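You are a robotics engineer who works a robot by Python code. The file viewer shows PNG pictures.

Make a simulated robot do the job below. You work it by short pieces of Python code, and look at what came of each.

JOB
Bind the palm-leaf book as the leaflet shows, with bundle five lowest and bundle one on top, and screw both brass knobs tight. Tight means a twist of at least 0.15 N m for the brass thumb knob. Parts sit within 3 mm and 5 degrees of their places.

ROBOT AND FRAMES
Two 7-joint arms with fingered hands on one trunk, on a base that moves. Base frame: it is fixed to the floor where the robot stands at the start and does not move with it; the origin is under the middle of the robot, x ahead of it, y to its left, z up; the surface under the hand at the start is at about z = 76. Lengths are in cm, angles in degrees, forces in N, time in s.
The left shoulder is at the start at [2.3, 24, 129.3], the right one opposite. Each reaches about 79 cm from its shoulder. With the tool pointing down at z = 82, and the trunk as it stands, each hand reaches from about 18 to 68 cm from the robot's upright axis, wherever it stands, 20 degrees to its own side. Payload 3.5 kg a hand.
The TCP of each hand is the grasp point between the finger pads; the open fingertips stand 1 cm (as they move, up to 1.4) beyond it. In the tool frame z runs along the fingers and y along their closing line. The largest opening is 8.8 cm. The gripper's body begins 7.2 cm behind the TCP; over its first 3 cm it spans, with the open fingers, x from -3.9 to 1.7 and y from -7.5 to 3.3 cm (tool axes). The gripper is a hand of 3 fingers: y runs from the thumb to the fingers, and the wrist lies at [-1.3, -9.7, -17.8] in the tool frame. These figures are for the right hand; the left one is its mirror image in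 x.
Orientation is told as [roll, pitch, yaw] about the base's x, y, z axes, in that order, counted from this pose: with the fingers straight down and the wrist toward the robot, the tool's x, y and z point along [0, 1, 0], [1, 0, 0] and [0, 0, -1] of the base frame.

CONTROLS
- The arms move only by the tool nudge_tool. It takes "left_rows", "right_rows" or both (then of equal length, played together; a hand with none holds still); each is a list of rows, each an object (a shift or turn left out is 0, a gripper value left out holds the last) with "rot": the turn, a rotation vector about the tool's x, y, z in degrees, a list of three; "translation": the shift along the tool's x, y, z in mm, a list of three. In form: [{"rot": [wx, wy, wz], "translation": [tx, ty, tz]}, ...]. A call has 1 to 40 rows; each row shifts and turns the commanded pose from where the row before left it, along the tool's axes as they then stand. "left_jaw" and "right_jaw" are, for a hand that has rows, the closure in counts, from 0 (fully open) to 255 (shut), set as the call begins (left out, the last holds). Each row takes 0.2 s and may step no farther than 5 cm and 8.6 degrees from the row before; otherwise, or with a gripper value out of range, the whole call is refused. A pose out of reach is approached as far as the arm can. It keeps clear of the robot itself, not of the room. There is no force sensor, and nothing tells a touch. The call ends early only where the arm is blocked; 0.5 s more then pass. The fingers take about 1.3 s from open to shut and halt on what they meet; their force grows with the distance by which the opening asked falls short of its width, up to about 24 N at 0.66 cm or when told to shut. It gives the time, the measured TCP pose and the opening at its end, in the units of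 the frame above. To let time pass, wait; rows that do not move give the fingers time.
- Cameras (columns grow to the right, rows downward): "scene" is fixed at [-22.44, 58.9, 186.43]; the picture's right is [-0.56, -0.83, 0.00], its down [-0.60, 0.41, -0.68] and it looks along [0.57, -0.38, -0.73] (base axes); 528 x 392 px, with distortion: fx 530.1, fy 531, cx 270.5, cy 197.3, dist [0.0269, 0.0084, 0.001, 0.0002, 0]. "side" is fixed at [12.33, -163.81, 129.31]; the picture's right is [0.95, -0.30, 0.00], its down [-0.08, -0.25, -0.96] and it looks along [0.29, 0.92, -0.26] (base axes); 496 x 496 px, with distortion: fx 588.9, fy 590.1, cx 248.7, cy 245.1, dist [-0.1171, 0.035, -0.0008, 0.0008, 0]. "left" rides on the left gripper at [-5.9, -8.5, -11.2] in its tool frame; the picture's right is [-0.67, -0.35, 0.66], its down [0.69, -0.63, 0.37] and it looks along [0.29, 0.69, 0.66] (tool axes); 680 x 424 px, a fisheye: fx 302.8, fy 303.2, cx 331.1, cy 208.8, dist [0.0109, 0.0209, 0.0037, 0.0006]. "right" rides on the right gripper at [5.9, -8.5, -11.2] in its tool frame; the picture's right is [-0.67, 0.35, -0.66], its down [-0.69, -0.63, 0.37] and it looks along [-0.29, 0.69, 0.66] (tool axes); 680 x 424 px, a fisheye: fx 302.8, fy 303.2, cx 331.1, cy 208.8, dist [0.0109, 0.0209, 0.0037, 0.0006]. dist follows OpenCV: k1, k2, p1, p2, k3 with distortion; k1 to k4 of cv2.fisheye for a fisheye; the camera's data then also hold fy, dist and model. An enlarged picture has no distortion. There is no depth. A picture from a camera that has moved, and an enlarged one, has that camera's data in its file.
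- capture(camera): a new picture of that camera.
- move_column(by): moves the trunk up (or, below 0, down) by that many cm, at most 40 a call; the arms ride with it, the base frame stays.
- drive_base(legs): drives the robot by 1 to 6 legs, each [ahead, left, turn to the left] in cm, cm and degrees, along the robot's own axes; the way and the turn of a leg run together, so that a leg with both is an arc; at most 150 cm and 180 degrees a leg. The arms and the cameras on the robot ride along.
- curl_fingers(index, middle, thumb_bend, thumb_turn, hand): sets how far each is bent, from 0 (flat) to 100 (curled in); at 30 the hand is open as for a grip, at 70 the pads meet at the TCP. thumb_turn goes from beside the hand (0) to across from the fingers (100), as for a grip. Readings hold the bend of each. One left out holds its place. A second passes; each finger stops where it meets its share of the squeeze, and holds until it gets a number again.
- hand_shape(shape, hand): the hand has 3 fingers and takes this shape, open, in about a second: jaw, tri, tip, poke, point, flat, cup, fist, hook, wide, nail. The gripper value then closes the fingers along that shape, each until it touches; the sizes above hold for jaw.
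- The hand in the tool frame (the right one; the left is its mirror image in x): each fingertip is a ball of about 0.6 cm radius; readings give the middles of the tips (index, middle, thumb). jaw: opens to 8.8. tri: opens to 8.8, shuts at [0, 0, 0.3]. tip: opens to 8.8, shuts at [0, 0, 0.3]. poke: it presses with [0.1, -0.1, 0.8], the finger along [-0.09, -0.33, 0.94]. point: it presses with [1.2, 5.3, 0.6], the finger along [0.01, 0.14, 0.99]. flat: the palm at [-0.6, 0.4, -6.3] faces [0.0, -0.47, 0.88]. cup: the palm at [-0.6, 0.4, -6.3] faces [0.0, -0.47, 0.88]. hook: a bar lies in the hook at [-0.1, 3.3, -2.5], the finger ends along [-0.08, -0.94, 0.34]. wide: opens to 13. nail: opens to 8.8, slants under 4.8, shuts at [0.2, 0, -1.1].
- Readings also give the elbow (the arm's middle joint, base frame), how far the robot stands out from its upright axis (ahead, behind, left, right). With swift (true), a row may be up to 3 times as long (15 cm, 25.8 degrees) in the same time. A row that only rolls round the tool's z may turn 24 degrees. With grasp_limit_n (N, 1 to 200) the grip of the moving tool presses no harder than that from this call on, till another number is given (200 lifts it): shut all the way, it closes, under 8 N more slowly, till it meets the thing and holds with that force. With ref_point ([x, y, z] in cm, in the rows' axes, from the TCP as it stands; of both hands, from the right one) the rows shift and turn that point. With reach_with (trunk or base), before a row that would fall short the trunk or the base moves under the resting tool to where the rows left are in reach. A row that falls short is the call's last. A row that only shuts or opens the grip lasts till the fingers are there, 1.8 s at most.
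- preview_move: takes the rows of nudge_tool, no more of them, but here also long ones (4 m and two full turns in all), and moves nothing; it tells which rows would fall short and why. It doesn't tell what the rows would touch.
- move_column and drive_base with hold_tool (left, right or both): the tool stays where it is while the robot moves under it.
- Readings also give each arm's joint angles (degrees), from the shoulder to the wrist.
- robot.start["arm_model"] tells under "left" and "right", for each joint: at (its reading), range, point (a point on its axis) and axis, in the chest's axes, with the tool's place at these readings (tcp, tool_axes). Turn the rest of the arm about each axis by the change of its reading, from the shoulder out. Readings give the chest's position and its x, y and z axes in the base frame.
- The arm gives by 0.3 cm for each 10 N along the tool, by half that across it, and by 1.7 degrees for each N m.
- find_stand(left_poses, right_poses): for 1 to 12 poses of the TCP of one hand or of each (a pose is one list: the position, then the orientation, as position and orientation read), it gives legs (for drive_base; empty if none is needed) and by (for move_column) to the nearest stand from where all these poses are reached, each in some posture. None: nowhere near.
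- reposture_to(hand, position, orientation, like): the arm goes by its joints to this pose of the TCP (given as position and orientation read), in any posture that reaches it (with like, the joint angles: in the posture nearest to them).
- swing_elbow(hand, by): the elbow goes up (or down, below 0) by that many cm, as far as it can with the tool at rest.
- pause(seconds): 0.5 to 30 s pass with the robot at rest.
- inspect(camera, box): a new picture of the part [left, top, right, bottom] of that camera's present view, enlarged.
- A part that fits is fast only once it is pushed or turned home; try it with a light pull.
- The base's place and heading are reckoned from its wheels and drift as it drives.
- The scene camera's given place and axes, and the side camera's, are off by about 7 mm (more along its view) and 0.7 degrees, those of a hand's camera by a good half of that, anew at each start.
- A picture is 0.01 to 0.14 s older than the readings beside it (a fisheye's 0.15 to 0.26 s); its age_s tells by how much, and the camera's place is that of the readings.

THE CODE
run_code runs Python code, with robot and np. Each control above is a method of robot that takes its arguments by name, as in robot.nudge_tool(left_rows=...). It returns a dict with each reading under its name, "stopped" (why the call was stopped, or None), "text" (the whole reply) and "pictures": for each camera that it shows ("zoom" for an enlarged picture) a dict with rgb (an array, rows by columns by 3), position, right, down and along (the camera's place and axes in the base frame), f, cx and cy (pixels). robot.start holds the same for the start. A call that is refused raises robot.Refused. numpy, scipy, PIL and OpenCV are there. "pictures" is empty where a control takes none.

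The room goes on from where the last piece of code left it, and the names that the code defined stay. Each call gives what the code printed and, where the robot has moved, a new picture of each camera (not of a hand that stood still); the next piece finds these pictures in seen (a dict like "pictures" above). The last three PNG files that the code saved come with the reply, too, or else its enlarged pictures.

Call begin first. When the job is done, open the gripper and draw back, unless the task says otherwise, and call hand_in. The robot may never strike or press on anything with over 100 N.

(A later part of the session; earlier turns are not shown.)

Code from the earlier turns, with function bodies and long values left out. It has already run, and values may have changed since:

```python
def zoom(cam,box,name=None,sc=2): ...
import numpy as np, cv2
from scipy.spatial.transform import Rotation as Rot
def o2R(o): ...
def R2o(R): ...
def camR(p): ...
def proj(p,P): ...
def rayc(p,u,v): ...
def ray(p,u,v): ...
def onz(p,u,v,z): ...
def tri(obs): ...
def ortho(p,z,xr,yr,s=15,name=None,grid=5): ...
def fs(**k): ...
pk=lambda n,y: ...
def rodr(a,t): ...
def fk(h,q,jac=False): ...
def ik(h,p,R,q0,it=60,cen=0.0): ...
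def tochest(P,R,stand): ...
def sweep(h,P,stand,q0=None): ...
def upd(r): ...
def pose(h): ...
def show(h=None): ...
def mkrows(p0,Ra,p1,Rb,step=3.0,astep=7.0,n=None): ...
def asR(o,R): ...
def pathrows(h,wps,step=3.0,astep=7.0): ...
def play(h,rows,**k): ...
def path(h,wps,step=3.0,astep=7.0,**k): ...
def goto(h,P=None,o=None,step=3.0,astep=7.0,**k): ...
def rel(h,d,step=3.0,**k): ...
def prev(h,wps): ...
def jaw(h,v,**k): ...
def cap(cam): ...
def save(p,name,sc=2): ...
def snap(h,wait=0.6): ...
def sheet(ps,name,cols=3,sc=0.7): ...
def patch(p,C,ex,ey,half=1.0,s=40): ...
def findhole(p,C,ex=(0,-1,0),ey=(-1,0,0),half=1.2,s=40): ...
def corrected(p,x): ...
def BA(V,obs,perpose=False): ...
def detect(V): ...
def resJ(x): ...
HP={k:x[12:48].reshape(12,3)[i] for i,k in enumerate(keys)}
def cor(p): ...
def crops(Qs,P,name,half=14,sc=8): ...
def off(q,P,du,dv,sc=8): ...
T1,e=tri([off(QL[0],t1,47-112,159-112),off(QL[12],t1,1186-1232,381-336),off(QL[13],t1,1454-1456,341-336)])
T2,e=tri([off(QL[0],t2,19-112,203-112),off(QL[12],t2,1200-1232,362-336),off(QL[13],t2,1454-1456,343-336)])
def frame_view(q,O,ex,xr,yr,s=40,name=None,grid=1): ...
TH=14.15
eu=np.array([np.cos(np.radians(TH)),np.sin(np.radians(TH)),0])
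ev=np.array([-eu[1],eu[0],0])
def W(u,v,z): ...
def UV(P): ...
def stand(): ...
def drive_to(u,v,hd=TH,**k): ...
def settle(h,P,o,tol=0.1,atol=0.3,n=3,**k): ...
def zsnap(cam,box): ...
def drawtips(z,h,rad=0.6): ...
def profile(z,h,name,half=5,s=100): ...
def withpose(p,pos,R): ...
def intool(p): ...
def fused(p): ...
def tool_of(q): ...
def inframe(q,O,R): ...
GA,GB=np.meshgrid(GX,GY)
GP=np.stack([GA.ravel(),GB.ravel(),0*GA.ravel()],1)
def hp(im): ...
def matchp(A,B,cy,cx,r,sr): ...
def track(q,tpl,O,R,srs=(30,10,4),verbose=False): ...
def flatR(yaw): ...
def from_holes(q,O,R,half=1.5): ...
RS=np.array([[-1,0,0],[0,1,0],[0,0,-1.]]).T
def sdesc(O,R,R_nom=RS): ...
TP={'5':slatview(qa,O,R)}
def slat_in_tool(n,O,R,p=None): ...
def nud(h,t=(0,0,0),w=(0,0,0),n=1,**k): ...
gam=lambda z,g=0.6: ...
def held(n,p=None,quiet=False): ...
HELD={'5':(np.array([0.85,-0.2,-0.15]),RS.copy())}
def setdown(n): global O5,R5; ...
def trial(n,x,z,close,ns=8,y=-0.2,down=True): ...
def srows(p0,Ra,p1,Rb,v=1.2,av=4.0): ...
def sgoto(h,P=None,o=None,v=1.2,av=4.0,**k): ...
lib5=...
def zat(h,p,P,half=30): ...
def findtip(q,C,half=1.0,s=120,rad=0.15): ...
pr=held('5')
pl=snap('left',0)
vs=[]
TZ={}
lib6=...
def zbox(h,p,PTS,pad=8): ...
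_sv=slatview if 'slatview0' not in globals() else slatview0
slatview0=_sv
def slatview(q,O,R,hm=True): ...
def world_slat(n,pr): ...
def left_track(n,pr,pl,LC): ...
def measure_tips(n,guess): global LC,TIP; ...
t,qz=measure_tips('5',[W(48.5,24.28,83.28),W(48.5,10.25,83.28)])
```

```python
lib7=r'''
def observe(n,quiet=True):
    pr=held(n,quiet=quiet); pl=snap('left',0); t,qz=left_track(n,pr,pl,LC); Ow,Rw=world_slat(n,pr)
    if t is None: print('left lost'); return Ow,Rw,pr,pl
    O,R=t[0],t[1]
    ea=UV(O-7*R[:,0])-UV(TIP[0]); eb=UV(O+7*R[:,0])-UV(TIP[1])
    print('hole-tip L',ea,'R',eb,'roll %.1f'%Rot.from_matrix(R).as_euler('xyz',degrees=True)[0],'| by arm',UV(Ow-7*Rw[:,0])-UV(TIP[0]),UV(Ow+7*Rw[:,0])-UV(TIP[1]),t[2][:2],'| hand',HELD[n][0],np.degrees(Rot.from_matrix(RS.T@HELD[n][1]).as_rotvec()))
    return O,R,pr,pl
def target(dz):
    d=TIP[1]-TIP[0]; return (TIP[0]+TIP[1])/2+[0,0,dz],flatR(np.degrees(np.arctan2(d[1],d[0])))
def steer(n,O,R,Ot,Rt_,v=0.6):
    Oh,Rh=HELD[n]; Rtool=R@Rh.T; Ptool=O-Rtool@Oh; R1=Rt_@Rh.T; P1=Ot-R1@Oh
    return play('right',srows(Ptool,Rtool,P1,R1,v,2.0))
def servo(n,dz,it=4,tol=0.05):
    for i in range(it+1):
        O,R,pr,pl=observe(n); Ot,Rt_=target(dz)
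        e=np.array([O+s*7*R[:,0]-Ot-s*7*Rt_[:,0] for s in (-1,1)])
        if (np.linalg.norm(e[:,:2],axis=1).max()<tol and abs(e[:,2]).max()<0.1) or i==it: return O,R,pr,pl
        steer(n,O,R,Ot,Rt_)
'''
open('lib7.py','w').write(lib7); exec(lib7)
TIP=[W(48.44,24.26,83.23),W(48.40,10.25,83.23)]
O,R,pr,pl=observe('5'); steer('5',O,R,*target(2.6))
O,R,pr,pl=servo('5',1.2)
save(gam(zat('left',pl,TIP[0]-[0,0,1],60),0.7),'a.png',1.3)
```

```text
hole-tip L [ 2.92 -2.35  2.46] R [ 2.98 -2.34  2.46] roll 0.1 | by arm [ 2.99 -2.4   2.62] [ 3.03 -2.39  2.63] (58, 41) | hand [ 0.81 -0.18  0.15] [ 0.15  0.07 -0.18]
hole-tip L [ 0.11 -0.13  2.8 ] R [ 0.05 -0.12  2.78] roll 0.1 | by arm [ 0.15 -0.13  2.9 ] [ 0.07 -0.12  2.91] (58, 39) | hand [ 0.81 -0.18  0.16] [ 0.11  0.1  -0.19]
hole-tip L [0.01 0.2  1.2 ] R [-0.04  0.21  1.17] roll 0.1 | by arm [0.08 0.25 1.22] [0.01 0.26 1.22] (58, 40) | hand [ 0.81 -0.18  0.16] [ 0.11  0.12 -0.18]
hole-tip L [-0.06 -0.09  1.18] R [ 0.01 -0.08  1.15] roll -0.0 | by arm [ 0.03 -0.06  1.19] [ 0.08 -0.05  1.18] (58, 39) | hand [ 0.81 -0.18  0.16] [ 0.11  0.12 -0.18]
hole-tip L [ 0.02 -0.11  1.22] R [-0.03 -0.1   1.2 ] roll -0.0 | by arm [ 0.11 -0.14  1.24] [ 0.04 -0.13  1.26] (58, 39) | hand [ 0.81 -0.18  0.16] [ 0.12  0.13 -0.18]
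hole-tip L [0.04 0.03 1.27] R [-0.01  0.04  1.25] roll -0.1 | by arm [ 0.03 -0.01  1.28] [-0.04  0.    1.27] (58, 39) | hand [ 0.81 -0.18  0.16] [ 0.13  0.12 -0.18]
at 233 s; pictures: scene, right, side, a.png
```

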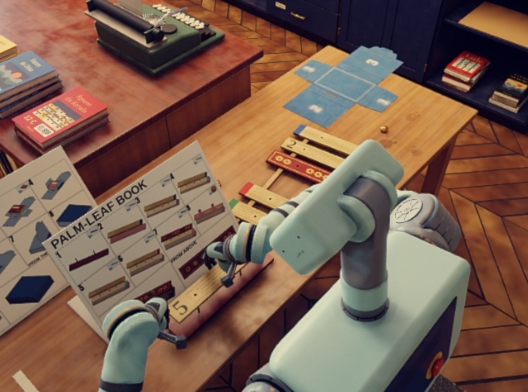

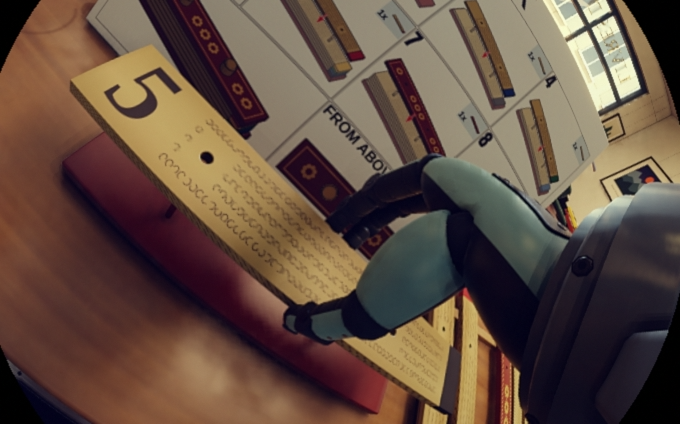

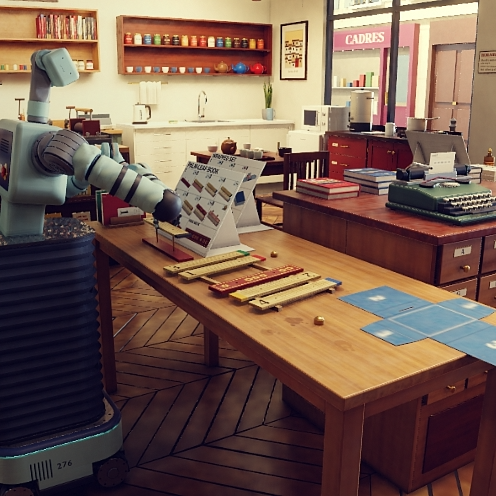

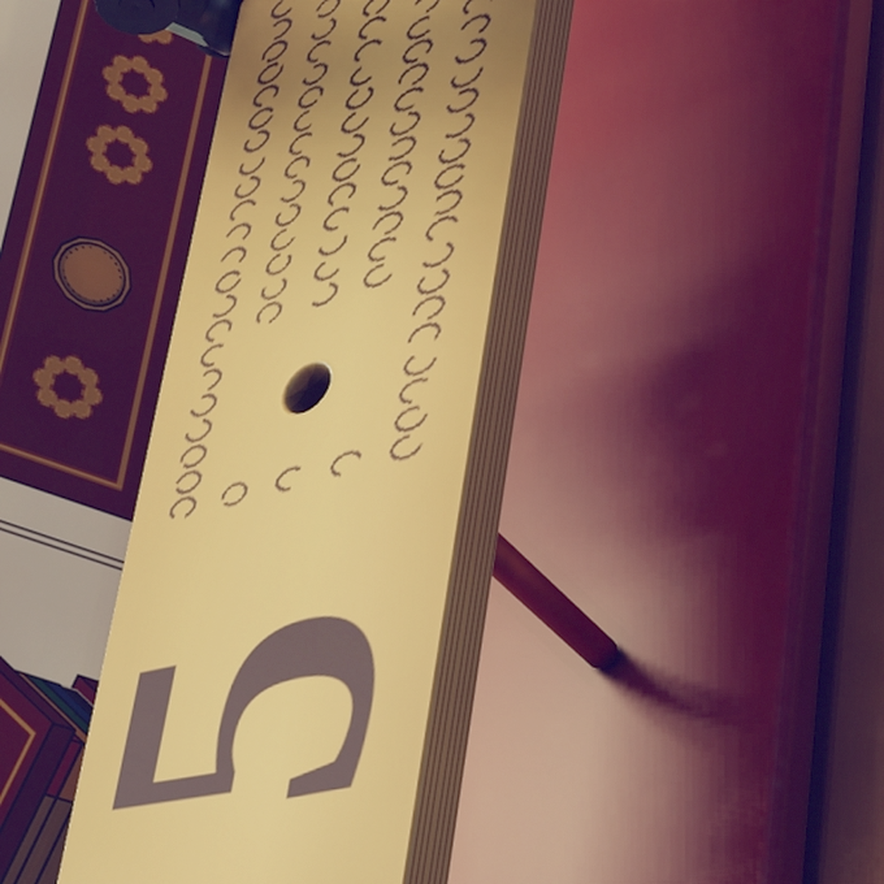

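```python
def descend(n,levels,gain=0.7):
    O,R,pr,pl=observe(n); z0=HELD[n][0][2]; R0_=HELD[n][1].copy()
    for dz in levels:
        Ot,Rt_=target(dz); Ot=Ot.copy(); Ot[:2]=O[:2]+gain*(Ot[:2]-O[:2])
        w=Rot.from_matrix(R.T@Rt_).as_rotvec()*gain
        steer(n,O,R,Ot,R@Rot.from_rotvec(w).as_matrix(),v=0.5)
        O,R,pr,pl=observe(n)
        tilt=np.degrees(Rot.from_matrix(R0_.T@HELD[n][1]).as_rotvec())
        if abs(HELD[n][0][2]-z0)>0.1 or abs(tilt[1])>1.5 or abs(tilt[0])>3: print('shifted in hand',tilt); break
    return O,R,pr,pl
O,R,pr,pl=descend('5',[0.9,0.65,0.35,0.0,-0.5])
save(gam(zat('left',pl,TIP[0]-[0,0,1],60),0.7),'a.png',1.3)
```

```text
hole-tip L [0.04 0.03 1.27] R [-0.01  0.04  1.25] roll -0.1 | by arm [ 0.03 -0.01  1.28] [-0.04  0.    1.27] (58, 39) | hand [ 0.81 -0.18  0.16] [ 0.13  0.13 -0.19]
hole-tip L [ 0.04 -0.03  0.79] R [ 0.07 -0.02  0.81] roll 0.0 | by arm [ 0.18 -0.05  0.88] [ 0.18 -0.04  0.92] (58, 39) | hand [ 0.81 -0.18  0.16] [ 0.13  0.23 -0.19]
hole-tip L [-0.06  0.    0.66] R [-0.03  0.01  0.71] roll 0.0 | by arm [-0.01  0.02  0.7 ] [-0.01  0.03  0.77] (58, 39) | hand [ 0.81 -0.18  0.16] [ 0.12  0.14 -0.19]
hole-tip L [0.03 0.05 0.35] R [0.06 0.06 0.39] roll 0.0 | by arm [0.1  0.05 0.38] [0.1  0.06 0.44] (58, 39) | hand [ 0.81 -0.18  0.16] [ 0.13  0.15 -0.19]
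hole-tip L [-0.11  0.05 -0.02] R [-0.08  0.06  0.02] roll 0.0 | by arm [-0.1   0.1  -0.01] [-0.08  0.11  0.06] (56, 42) | hand [ 0.81 -0.18  0.16] [ 0.12  0.14 -0.19]
hole-tip L [-0.1  -0.03 -0.54] R [-0.07 -0.02 -0.6 ] roll -0.4 | by arm [-0.02 -0.08 -0.43] [-0.04 -0.07 -0.46] (52, 41) | hand [ 0.81 -0.18  0.16] [ 0.19  0.2  -0.19]
at 241 s; pictures: scene, right, side, a.png
```

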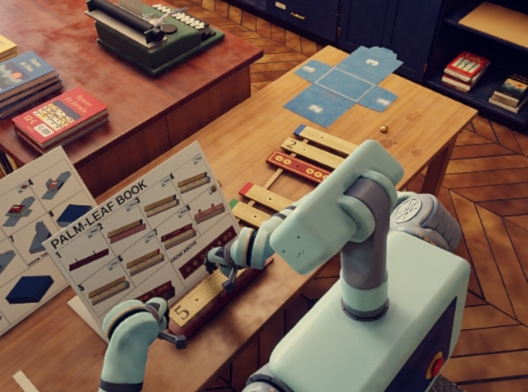

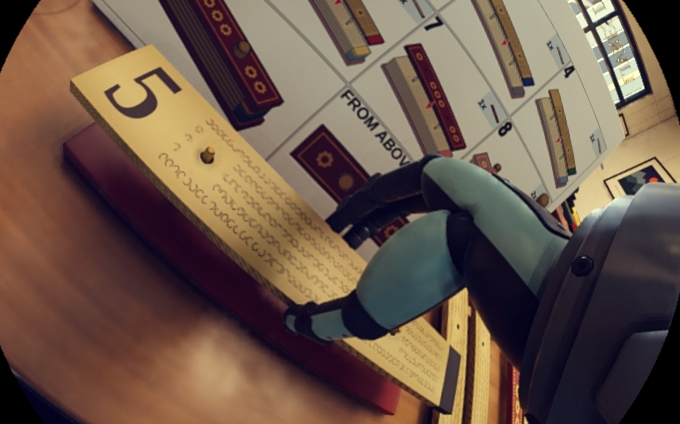

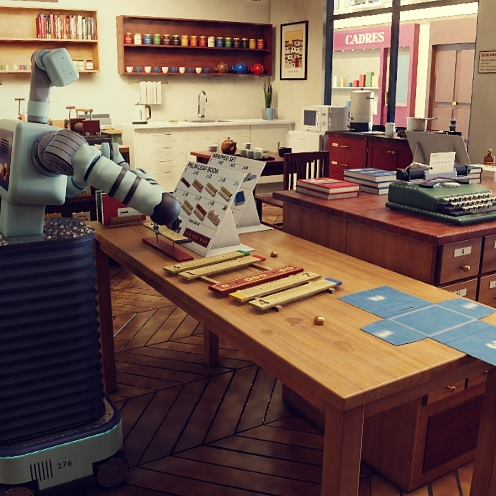

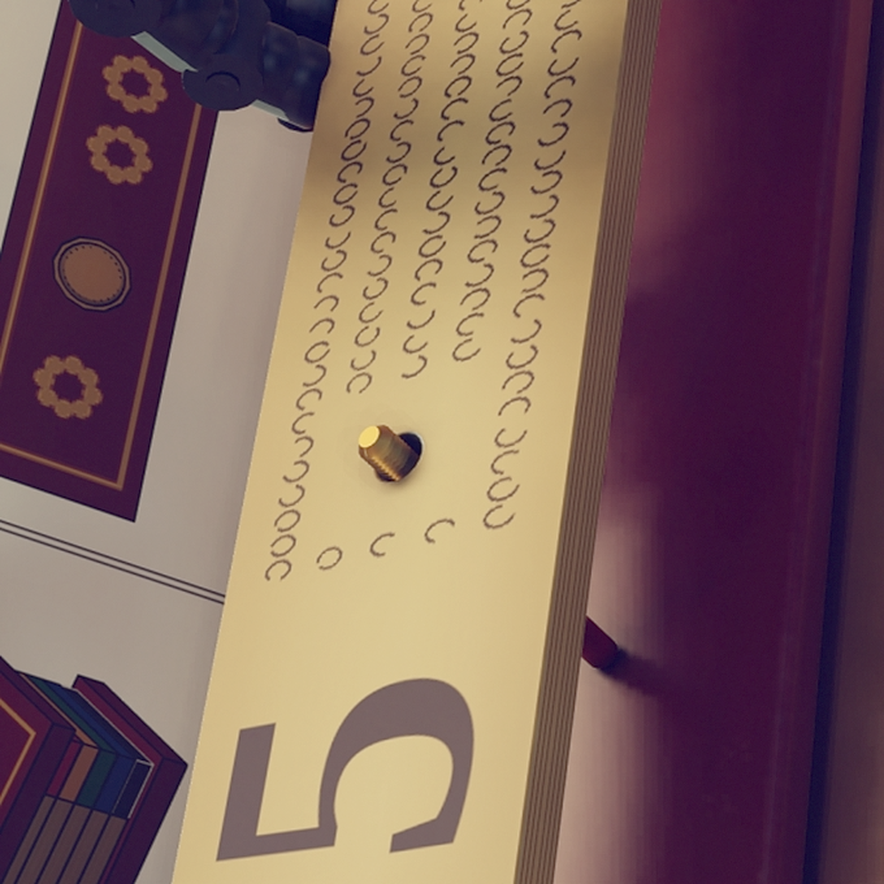

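```python
O,R,pr,pl=descend('5',[-1.2,-2.0,-2.8,-3.6,-4.4,-5.0,-5.3])
save(gam(zat('left',pl,TIP[0]-[0,0,4],70),0.7),'a.png',1.3)
```

```text
hole-tip L [-0.09 -0.04 -0.54] R [-0.06 -0.03 -0.59] roll -0.3 | by arm [-0.03 -0.09 -0.43] [-0.03 -0.08 -0.46] (52, 41) | hand [ 0.81 -0.18  0.16] [ 0.16  0.15 -0.19]
hole-tip L [ 0.04  0.06 -1.21] R [-0.05  0.07 -1.17] roll -0.0 | by arm [ 0.14  0.07 -1.21] [ 0.01  0.08 -1.15] (52, 37) | hand [ 0.81 -0.18  0.16] [ 0.18  0.2  -0.19]
hole-tip L [ 0.05 -0.05 -1.98] R [ 0.07 -0.04 -1.97] roll 0.1 | by arm [ 0.09 -0.05 -1.96] [ 0.08 -0.04 -1.91] (49, 37) | hand [ 0.83 -0.22  0.16] [ 0.03 -0.09 -0.23]
hole-tip L [ 0.05  0.01 -2.59] R [ 0.02  0.02 -2.89] roll 0.2 | by arm [ 0.15 -0.07 -2.6 ] [ 0.1  -0.06 -2.88] (50, 36) | hand [ 0.83 -0.2   0.15] [ 0.13  1.25 -0.44]
hole-tip L [-0.02  0.03 -3.76] R [-0.04  0.04 -3.78] roll 0.1 | by arm [ 0.05 -0.03 -3.7 ] [ 0.   -0.02 -3.68] (50, 36) | hand [ 0.83 -0.2   0.16] [ 0.11  0.82 -0.42]
hole-tip L [-0.04 -0.02 -4.24] R [ 0.08 -0.01 -4.31] roll -0.9 | by arm [ 0.09  0.02 -4.21] [ 0.21  0.03 -4.26] (47, 34) | hand [ 0.81 -0.18  0.12] [-0.89  1.1   0.23]
hole-tip L [-0.07  0.01 -4.96] R [ 0.03  0.02 -5.02] roll -0.5 | by arm [ 0.04 -0.05 -4.85] [ 0.13 -0.04 -4.87] (48, 36) | hand [ 0.83 -0.18  0.12] [-0.84  1.39  0.13]
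hole-tip L [ 0.03 -0.02 -5.21] R [ 0.   -0.01 -5.28] roll -0.2 | by arm [ 0.11  0.01 -5.09] [ 0.08  0.02 -5.12] (47, 34) | hand [ 0.83 -0.18  0.12] [-0.8   1.55  0.13]
at 251 s; pictures: scene, right, side, a.png
```

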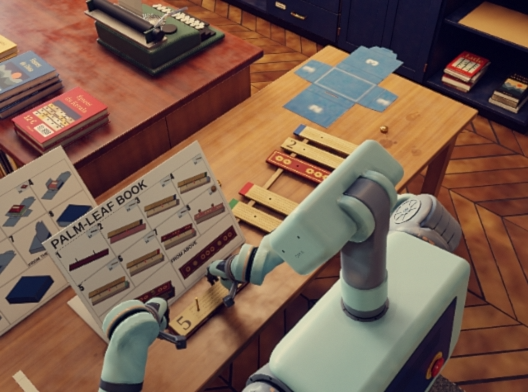

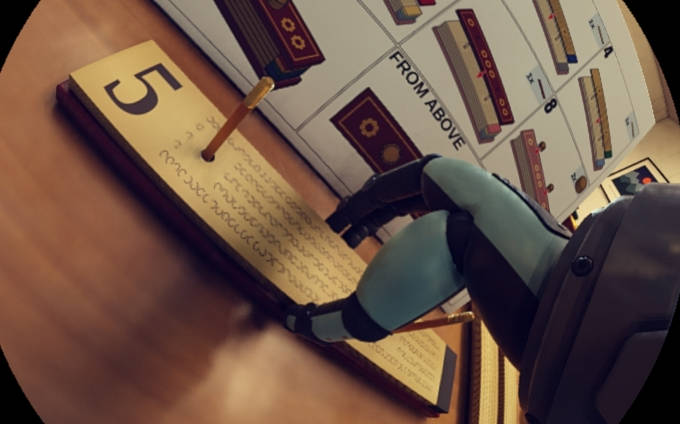

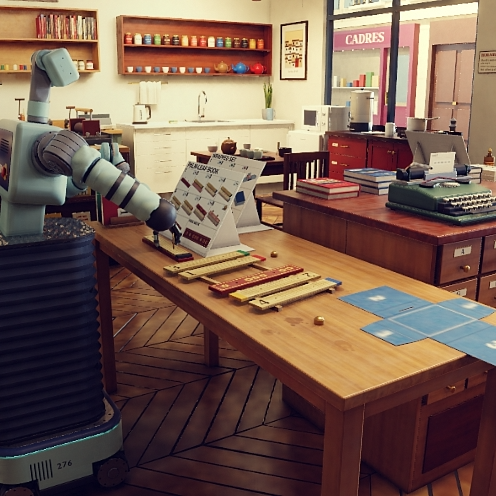

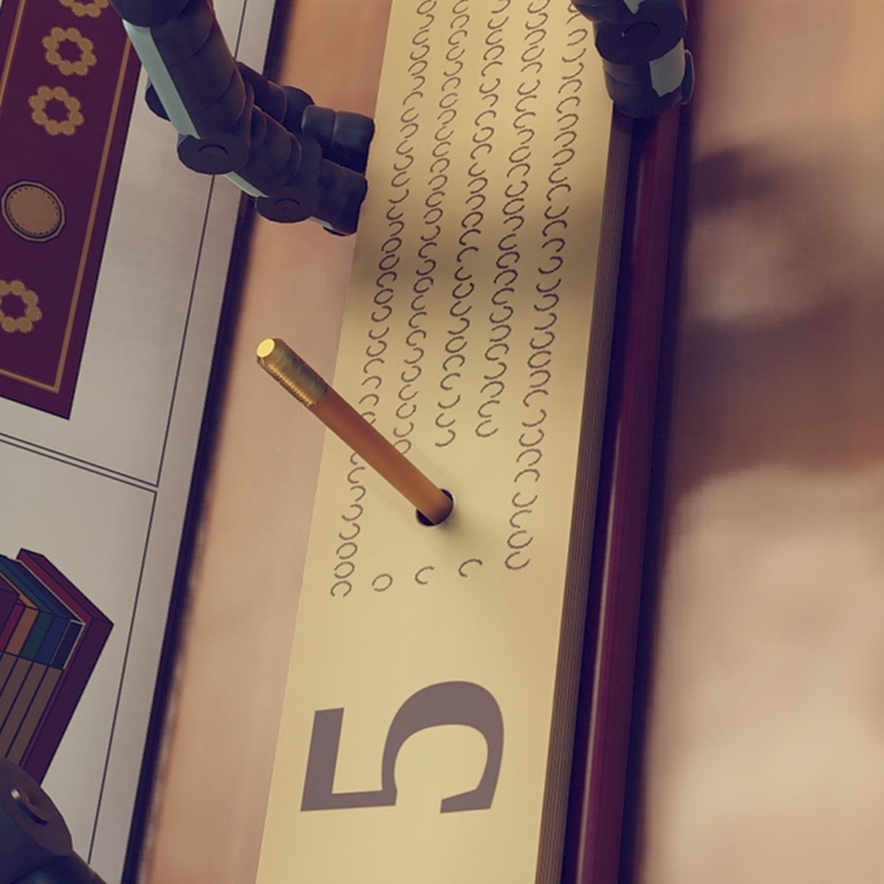

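```python
def release(n,cnt=75):
    O,R=world_slat(n,snap('right',0))
    jaw('right',cnt); P,Rr=pose('right'); sgoto('right',[P[0],P[1],90],v=2.0)
    pl=snap('left'); C=np.array([[a,b,0] for a in (-14.2,-4,4,10) for b in (-2.6,2.6)])
    z=zbox('left',pl,O+C@R.T); t=track(withpose(z,*LC),TP[n],O,R,srs=(20,8,4))
    if t: print('rests: hole-tip',UV(t[0]-7*t[1][:,0])-UV(TIP[0]),UV(t[0]+7*t[1][:,0])-UV(TIP[1]),Rot.from_matrix(t[1]).as_euler('xyz',degrees=True),t[2])
    save(gam(z,0.7),'a.png',1.5); return t
t=release('5')
```

```text
rests: hole-tip [ 0.02  0.01 -5.29] [-0.1   0.02 -5.36] [  0.2    0.27 -76.51] (60, 48, 0.122, 10)
at 256 s; pictures: scene, right, side, a.png
```

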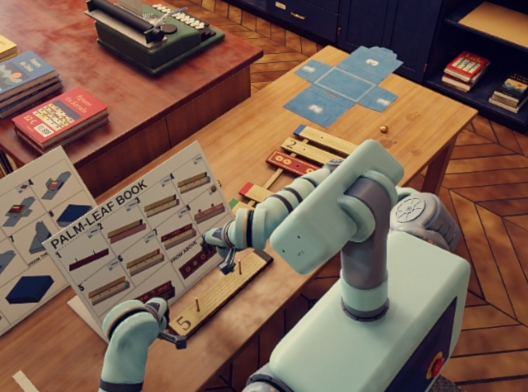

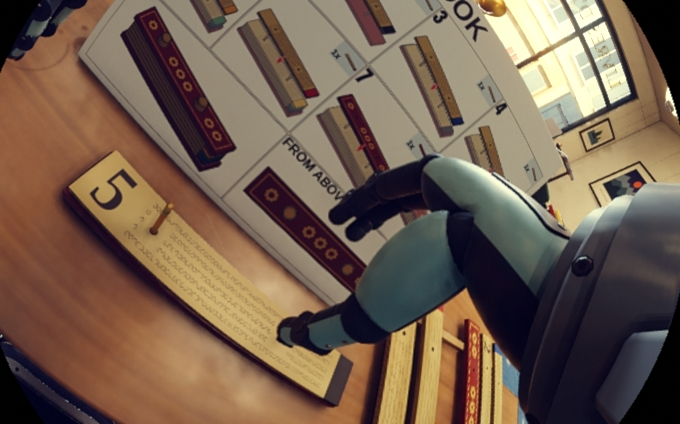

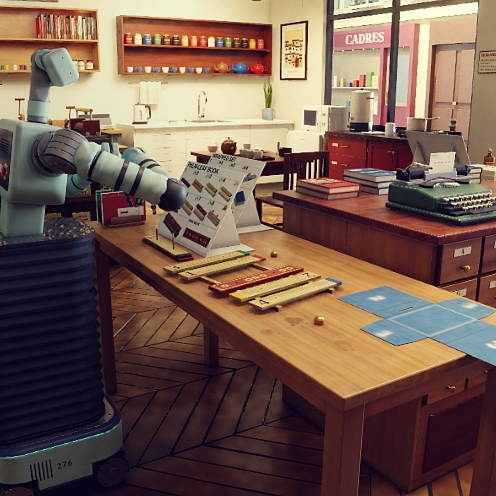

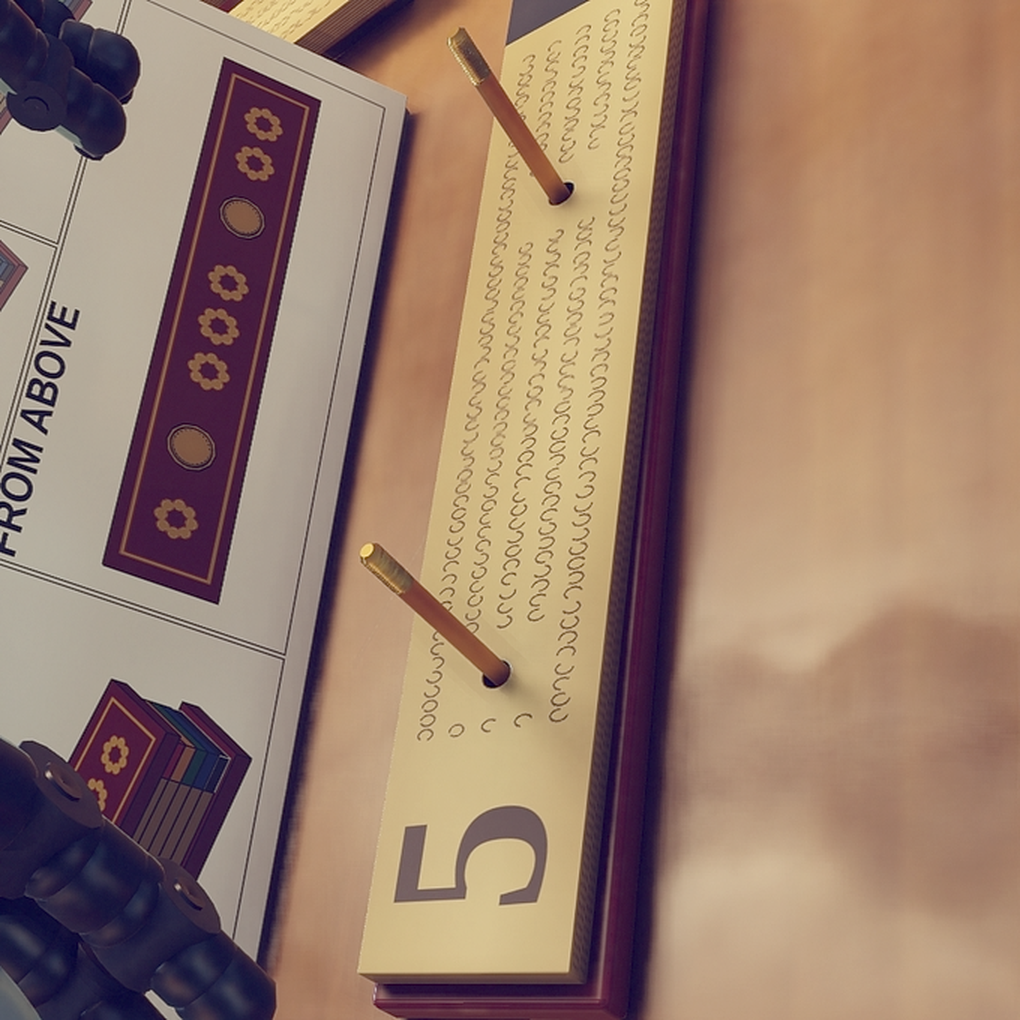

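```python
def left_up():
    s=stand(); goto('left',W(s[0]+41,s[1]+15,96),TH-48)
def slat_guess(n):
    d=HP[n+'a']-HP[n+'b']; return (HP[n+'a']+HP[n+'b'])/2,flatR(np.degrees(np.arctan2(d[1],d[0])))
left_up(); sgoto('right',W(50,6,91),TH,v=3)
drive_to(6.5,-27)
O4,R4=slat_guess('4'); y4=np.degrees(np.arctan2(R4[1,0],R4[0,0]))
print(prev('right',[(O4+[0,0,10],y4+90),(O4+0.8*R4[:,0],y4+90)]))
sgoto('right',O4+[0,0,4]-1.0*R4[:,0],y4+90,v=3,av=8); show()
p=snap('right'); t=from_holes(fused(p),O4,R4); print(t)
```

```text
stand [  5.83 -26.63  13.7 ]
every row is in reach
right fingertips at the last pose, as now bent (base frame): [[66.0, -25.8, 77.6], [67.4, -25.2, 77.6], [69.6, -32.4, 77.8]]
left [48.79, 0.37, 95.96] [0.3, 0.1, -34.4] gap 0.84 q [41.1, 48.1, -13.9, 134.6, 102.6, -113.3, 52.9] elb [25.61, 23.93, 96.82]
right [66.37, -29.7, 81.98] [-0.1, -0.3, 114.1] gap 6.22 q [52.8, 48.1, -39.1, 82.2, 125.3, -94.4, -41.1] elb [49.76, -57.59, 99.64]
None
at 267 s; pictures: scene, right, left, side
```

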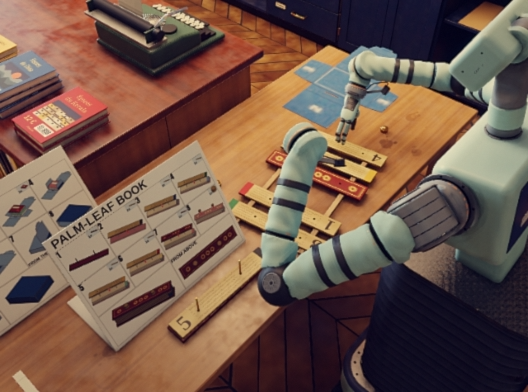

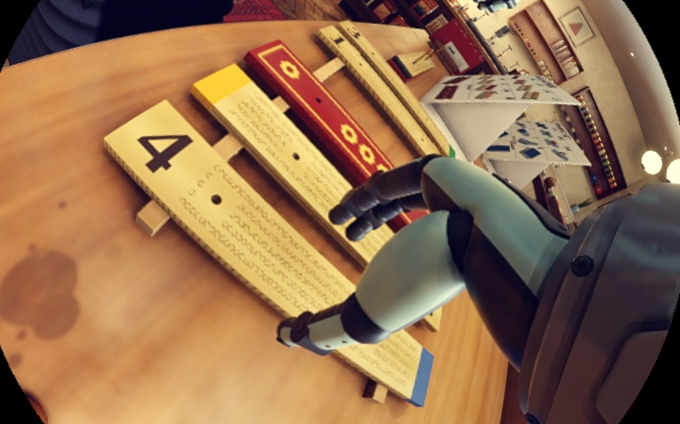

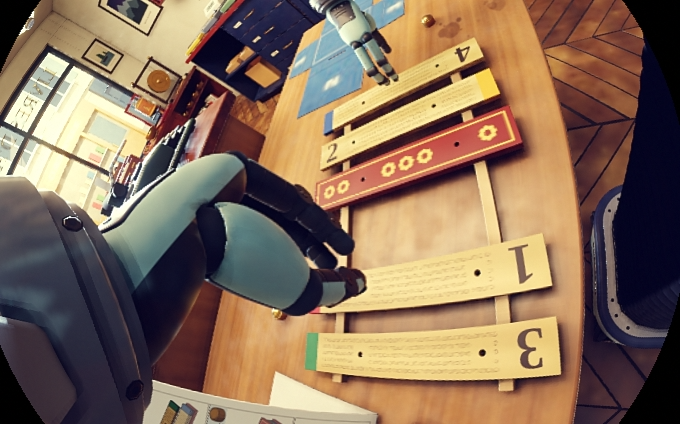

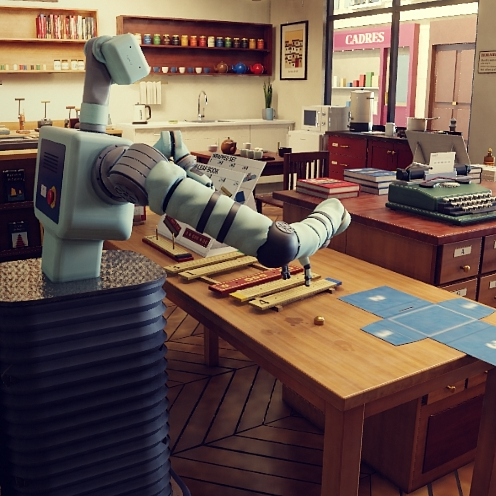

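```python
def learn(n,Og,Rg,zt):
    yaw=np.degrees(np.arctan2(Rg[1,0],Rg[0,0]))
    goto('right',Og+[0,0,2.6]-0.6*Rg[:,0],yaw+90,right_jaw=215); jaw('right',215)
    p=snap('right'); q=fused(p); O,R=from_holes(q,Og,Rg); print('holes:',O,np.degrees(np.arctan2(R[1,0],R[0,0])),'guess',Og,yaw)
    TP[n]=slatview(q,O,R); Pt,Rt=tool_of(q); HELD[n]=(Rt.T@(O-Pt),Rt.T@R); return p
def align(n,o):
    O,R=HELD[n]; w=Rot.from_matrix(R@RS.T).as_rotvec(); Rw=Rot.from_rotvec(w).as_matrix(); t=O-Rw@np.array(o)
    r=play('right',srows(np.zeros(3),np.eye(3),t,Rw,0.8,2.0)); HELD[n]=(np.array(o,float),RS.copy()); return held(n)
def grip(n,x=0.8,z=0.08,F=4,cnt=75):
    jaw('right',cnt)
    align(n,(x,-0.05,1.8)); align(n,(x,-0.05,z))
    if abs(HELD[n][0][2]-z)>0.06 or abs(HELD[n][0][0]-x)>0.08: align(n,(x,-0.05,z))
    if abs(HELD[n][0][2]-z)>0.06 or abs(HELD[n][0][0]-x)>0.08: align(n,(x,-0.05,z))
    jaw('right',255,grasp_limit_n=F); held(n)
    nud('right',(0,0,-0.8),n=4); held(n)
    play('right',[{'translation':[8,0,0]},{'translation':[-8,0,0]},{'translation':[0,2,0]},{'translation':[0,-2,0]}]); held(n); return held(n)
p=learn('4',O4,R4,77.96); save(TP['4'][0]*TP['4'][1][:,:,None],'a.png',1.3)
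p=grip('4')
```

```text
holes: [ 66.75 -28.53  77.97] 23.720376499365127 guess [ 67.21 -29.07  77.94] 24.361252442317234
held 4 O [ 0.89 -0.07  1.91]  tilt(about long, across, up) [0.05 0.06 0.05] (66, 65, 0.047, 9) | world [ 66.74 -28.54  77.98] [ 0.16 -0.01 23.75] gap 6.26 [42.0, 42.0, 42.0, 99.0]
held 4 O [0.85 0.02 0.05]  tilt(about long, across, up) [0.02 0.03 0.06] (63, 63, 0.058, 9) | world [ 66.79 -28.49  78.07] [ 0.12 -0.05 23.74] gap 6.26 [42.0, 42.0, 42.0, 99.0]
held 4 O [ 0.84 -0.15  0.03]  tilt(about long, across, up) [ 0.65  0.04 -0.27] (63, 63, 0.054, 9) | world [ 66.86 -28.64  78.1 ] [ 0.74 -0.05 23.41] gap 4.63 [50.0, 50.0, 48.0, 100.0]
held 4 O [ 0.84 -0.15  0.02]  tilt(about long, across, up) [ 0.98  1.32 -0.33] (64, 63, 0.074, 9) | world [ 66.83 -28.66  78.79] [ 1.02  1.31 23.36] gap 4.62 [50.0, 50.0, 48.0, 100.0]
held 4 O [ 0.84 -0.15  0.02]  tilt(about long, across, up) [ 1.    1.3  -0.34] (64, 63, 0.068, 9) | world [ 66.89 -28.68  78.86] [ 1.06  1.31 23.34] gap 4.62 [50.0, 50.0, 48.0, 100.0]
held 4 O [ 0.84 -0.15  0.02]  tilt(about long, across, up) [ 1.    1.31 -0.34] (64, 63, 0.07, 9) | world [ 66.88 -28.68  78.85] [ 1.06  1.32 23.35] gap 4.62 [50.0, 50.0, 48.0, 100.0]
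at 279 s; pictures: scene, right, side, a.png
```

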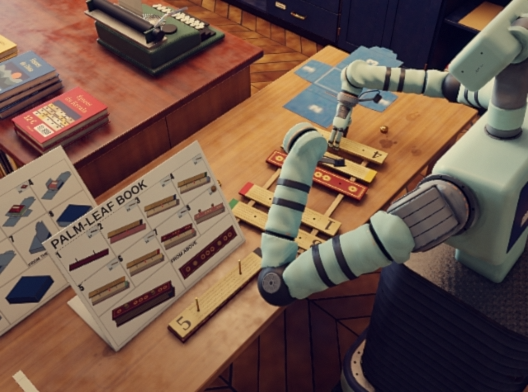

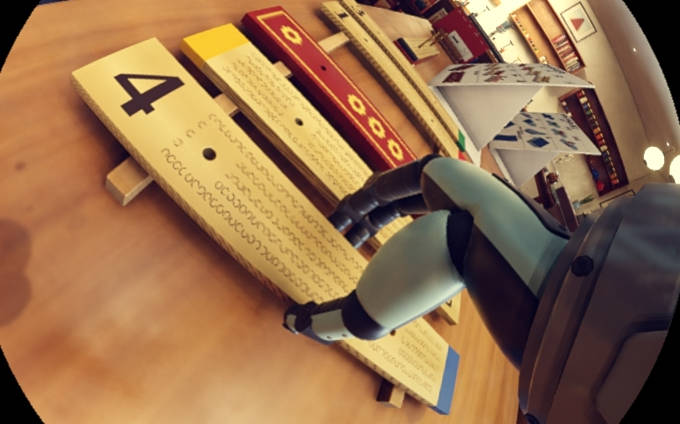

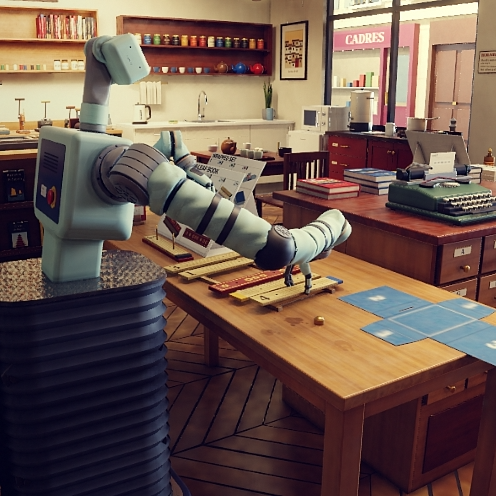

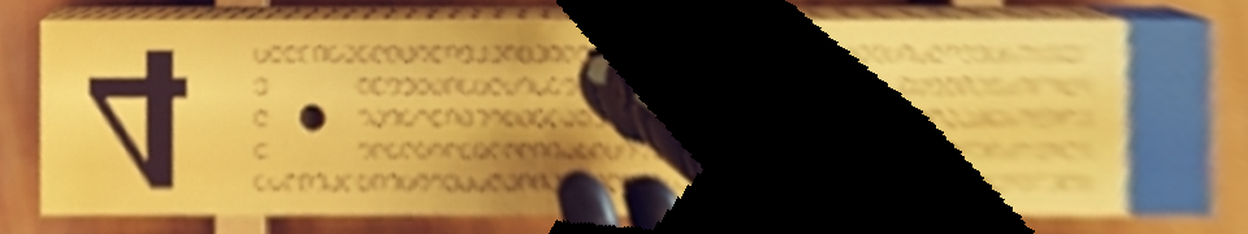

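```python
def carry(n,vpl=22.5):
    P,R=pose('right'); sgoto('right',[P[0],P[1],81.8],v=0.6); held(n)
    s=stand(); sgoto('right',W(s[0]+46,s[1]-17,81.8),s[2]); held(n)
    sgoto('right',W(s[0]+46,s[1]-14,86.3),s[2]); held(n)
    drive_to(4.5,vpl); held(n)
    goto('left',W(45,36,89),TH-48)
    sgoto('right',W(51.5,14,86.0),TH)
carry('4')
t,qz=measure_tips('4',TIP)
```

```text
held 4 O [ 0.84 -0.15  0.02]  tilt(about long, across, up) [ 1.08  1.32 -0.34] (64, 61, 0.082, 8) | world [ 66.82 -28.77  81.8 ] [ 1.17  1.31 23.35] gap 4.62 [50.0, 50.0, 48.0, 100.0]
held 4 O [ 0.84 -0.15  0.03]  tilt(about long, across, up) [ 0.92  1.36 -0.37] (64, 61, 0.094, 10) | world [ 60.56 -28.71  81.68] [  1.04   1.66 -76.36] gap 4.62 [50.0, 50.0, 48.0, 100.0]
held 4 O [ 0.84 -0.15  0.03]  tilt(about long, across, up) [ 0.85  1.32 -0.37] (64, 60, 0.1, 9) | world [ 60.04 -25.97  86.4 ] [  0.93   1.58 -76.88] gap 4.62 [50.0, 50.0, 48.0, 100.0]
stand [ 4.61 23.43 13.5 ]
held 4 O [ 0.84 -0.15  0.03]  tilt(about long, across, up) [ 0.94  1.33 -0.39] (64, 62, 0.088, 9) | world [46.59 21.64 86.27] [  0.89   1.13 -77.07] gap 4.62 [50.0, 50.0, 48.0, 100.0]
held 4 O [ 0.84 -0.15  0.03]  tilt(about long, across, up) [ 0.98  1.37 -0.39] (65, 63, 0.086, 10) | world [46.23 26.98 85.99] [  1.16   1.45 -76.14] gap 4.62 [50.0, 50.0, 48.0, 100.0]
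left sees [46.16 27.04 85.85] [  0.99   1.48 -76.15] (54, 31, 0.279, 0)
tip [48.42 24.8  83.23] [48.46 24.73 83.23] tri [48.48 24.75 83.16] [0.01 0.01] 3.1 1.3
tip [48.28 10.86 83.23] [48.29 10.73 83.23] tri [48.36 10.65 83.11] [0.02 0.02] 1.9 2.4
spacing 14.09973474179349
L only [array([48.47, 24.75, 83.16]), array([48.33, 10.75, 83.16])]
R only [array([48.46, 24.73, 83.23]), array([48.29, 10.73, 83.23])]
at 301 s; pictures: scene, right, left, side, a.png
```

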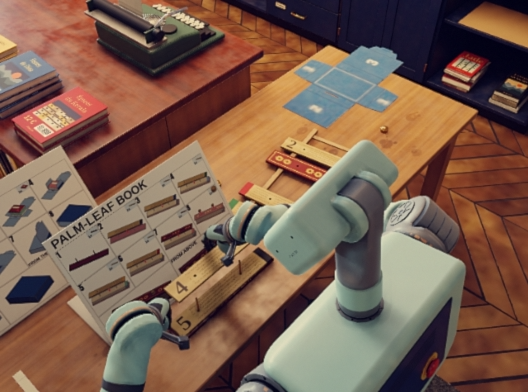

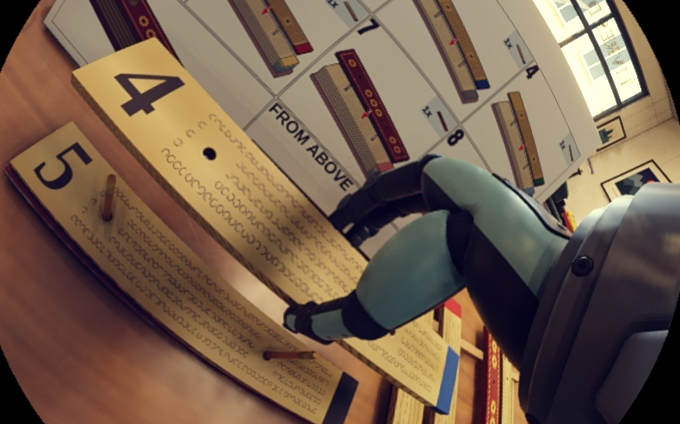

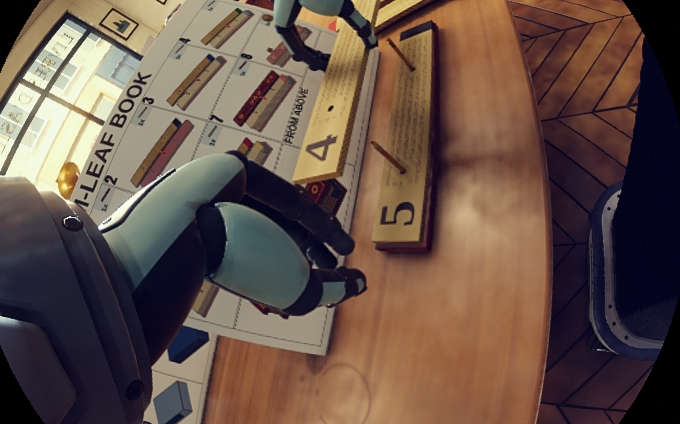

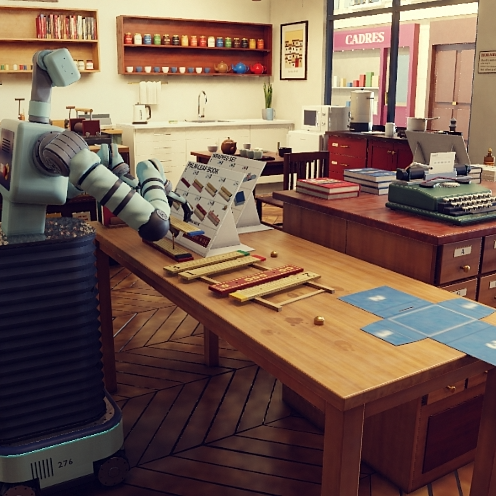

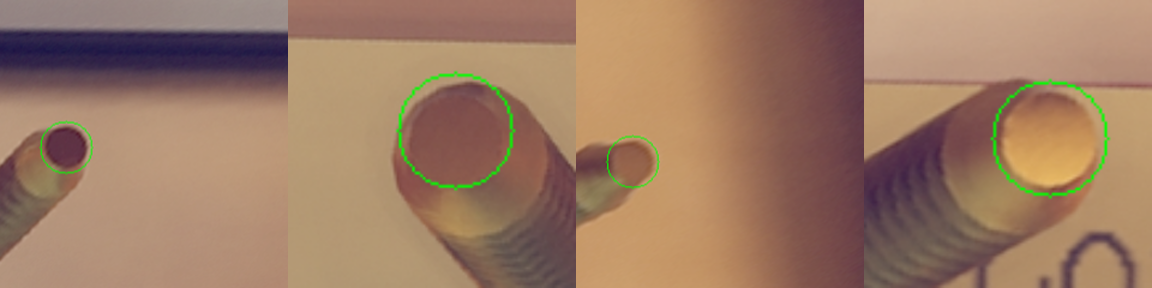

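```python
TIP=[W(48.45,24.74,83.2),W(48.31,10.74,83.2)]
O,R,pr,pl=observe('4'); steer('4',O,R,*target(2.6))
O,R,pr,pl=servo('4',1.2,tol=0.06)
O,R,pr,pl=descend('4',[0.9,0.65,0.35,0.0,-0.5])
save(gam(zat('left',pl,TIP[0]-[0,0,1],60),0.7),'a.png',1.0)
```

```text
hole-tip L [ 2.97 -2.83  2.82] R [ 3.03 -2.82  2.46] roll 1.0 | by arm [ 3.01 -2.89  2.96] [ 3.08 -2.88  2.62] (54, 31) | hand [ 0.84 -0.15  0.03] [ 0.98  1.36 -0.39]
hole-tip L [-0.15 -0.07  2.64] R [-0.11 -0.07  2.73] roll -0.2 | by arm [-0.08 -0.05  2.72] [-0.04 -0.05  2.83] (54, 31) | hand [ 0.84 -0.15  0.03] [ 0.88  1.28 -0.4 ]
hole-tip L [-0.03  0.03  1.17] R [-0.06  0.03  1.08] roll 0.0 | by arm [-0.    0.03  1.36] [-0.04  0.03  1.31] (54, 31) | hand [ 0.84 -0.15  0.03] [ 0.92  1.32 -0.4 ]
hole-tip L [0.12 0.03 1.26] R [0.09 0.03 1.28] roll 0.3 | by arm [0.15 0.07 1.33] [0.13 0.07 1.39] (54, 31) | hand [ 0.84 -0.15  0.03] [ 0.88  1.28 -0.41]
hole-tip L [-0.02 -0.1   1.15] R [-0.05 -0.1   1.15] roll -0.5 | by arm [ 0.03 -0.09  1.34] [-0.01 -0.09  1.37] (54, 31) | hand [ 0.84 -0.15  0.03] [ 0.92  1.38 -0.4 ]
hole-tip L [-0.06  0.    1.27] R [-0.09  0.    1.28] roll 0.2 | by arm [-0.02  0.07  1.36] [-0.08  0.07  1.39] (54, 31) | hand [ 0.84 -0.15  0.03] [ 0.91  1.39 -0.41]
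hole-tip L [-0.06  0.    1.27] R [-0.09  0.    1.28] roll 0.2 | by arm [-0.01  0.07  1.36] [-0.08  0.07  1.39] (54, 31) | hand [ 0.84 -0.15  0.03] [ 0.91  1.39 -0.41]
hole-tip L [-0.04  0.07  0.9 ] R [0.06 0.07 0.91] roll 0.1 | by arm [-0.01  0.1   1.01] [0.06 0.1  1.05] (54, 31) | hand [ 0.84 -0.15  0.03] [ 0.92  1.38 -0.41]
hole-tip L [ 0.01 -0.03  0.68] R [-0.01 -0.03  0.7 ] roll 0.1 | by arm [0.02 0.03 0.84] [-0.01  0.03  0.87] (54, 31) | hand [ 0.84 -0.15  0.03] [ 0.91  1.39 -0.41]
hole-tip L [ 0.01 -0.02  0.24] R [-0.02 -0.02  0.25] roll 0.0 | by arm [ 0.08 -0.    0.35] [0.06 0.   0.38] (54, 31) | hand [ 0.84 -0.15  0.03] [ 0.92  1.4  -0.41]
hole-tip L [0.   0.01 0.03] R [-0.03  0.01  0.05] roll 0.0 | by arm [-0.01  0.06  0.16] [-0.03  0.06  0.2 ] (53, 34) | hand [ 0.84 -0.15  0.03] [ 0.92  1.4  -0.41]
hole-tip L [ 0.01 -0.01 -0.44] R [-0.01 -0.01 -0.43] roll 0.0 | by arm [ 0.11  0.09 -0.29] [ 0.06  0.09 -0.26] (50, 33) | hand [ 0.84 -0.15  0.03] [ 0.93  1.39 -0.41]
at 317 s; pictures: scene, right, side, a.png
```

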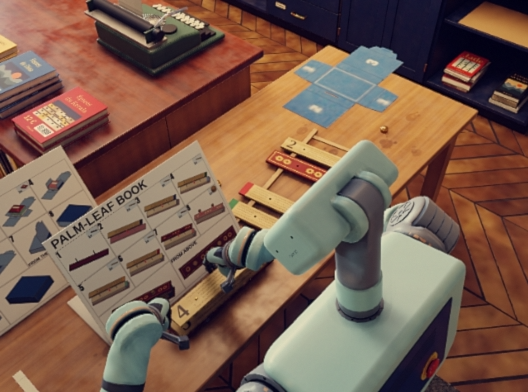

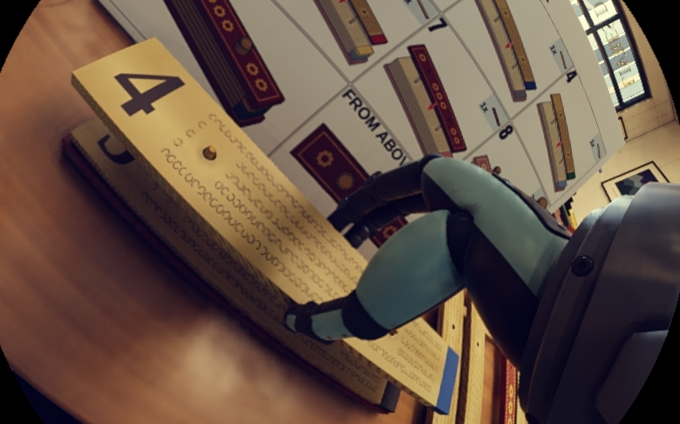

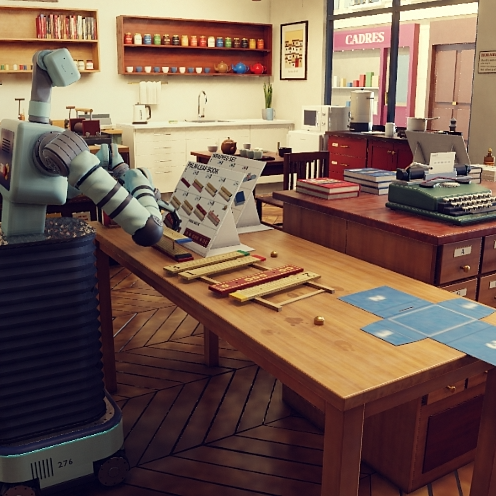

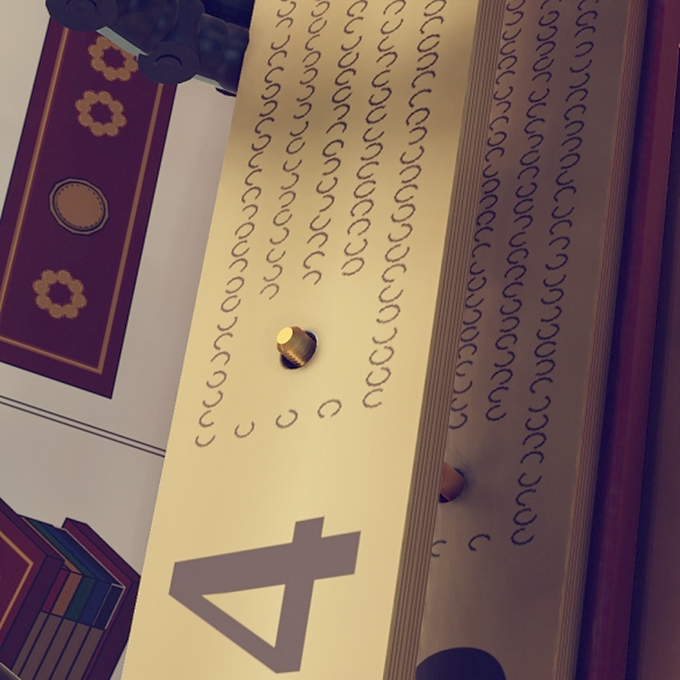

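```python
O,R,pr,pl=descend('4',[-1.2,-2.0,-2.8,-3.5,-4.0,-4.4])
if O[2]-TIP[0][2]<-4.1: t=release('4')
```

```text
hole-tip L [ 0.01 -0.01 -0.44] R [-0.01 -0.01 -0.43] roll 0.1 | by arm [ 0.11  0.1  -0.28] [ 0.06  0.1  -0.25] (49, 32) | hand [ 0.84 -0.15  0.03] [ 0.94  1.4  -0.41]
hole-tip L [-0.09  0.03 -1.16] R [ 0.02  0.03 -1.24] roll -0.3 | by arm [-0.04  0.07 -1.01] [ 0.05  0.07 -1.06] (47, 32) | hand [ 0.84 -0.15  0.03] [ 0.96  1.36 -0.41]
hole-tip L [ 0.06  0.05 -2.05] R [ 0.09  0.05 -2.06] roll 0.0 | by arm [ 0.07  0.11 -1.94] [ 0.07  0.12 -1.9 ] (46, 29) | hand [ 0.83 -0.15  0.03] [ 0.94  1.47 -0.22]
hole-tip L [-0.01  0.01 -2.8 ] R [-0.02  0.01 -2.79] roll 0.0 | by arm [-0.    0.06 -2.68] [-0.01  0.07 -2.64] (45, 29) | hand [ 0.83 -0.15  0.04] [ 0.87  1.42 -0.37]
hole-tip L [ 0.    0.   -3.49] R [-0.01  0.   -3.47] roll 0.0 | by arm [ 0.13 -0.02 -3.39] [ 0.11 -0.02 -3.33] (43, 28) | hand [ 0.83 -0.15  0.04] [ 0.94  1.37 -0.37]
hole-tip L [-0.02  0.02 -4.05] R [-0.03  0.02 -4.04] roll 0.0 | by arm [ 0.04  0.05 -4.02] [ 0.01  0.05 -3.97] (44, 28) | hand [ 0.84 -0.15  0.04] [ 0.93  1.39 -0.37]
hole-tip L [ 0.03 -0.06 -4.47] R [ 0.01 -0.05 -4.46] roll 0.0 | by arm [ 0.1  -0.07 -4.37] [ 0.06 -0.07 -4.32] (44, 28) | hand [ 0.83 -0.15  0.04] [ 0.95  1.38 -0.37]
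rests: hole-tip [ 0.05 -0.04 -4.54] [-0.03 -0.04 -4.59] [  0.13   0.18 -76.75] (49, 33, 0.201, 3)
at 330 s; pictures: scene, right, side, a.png
```

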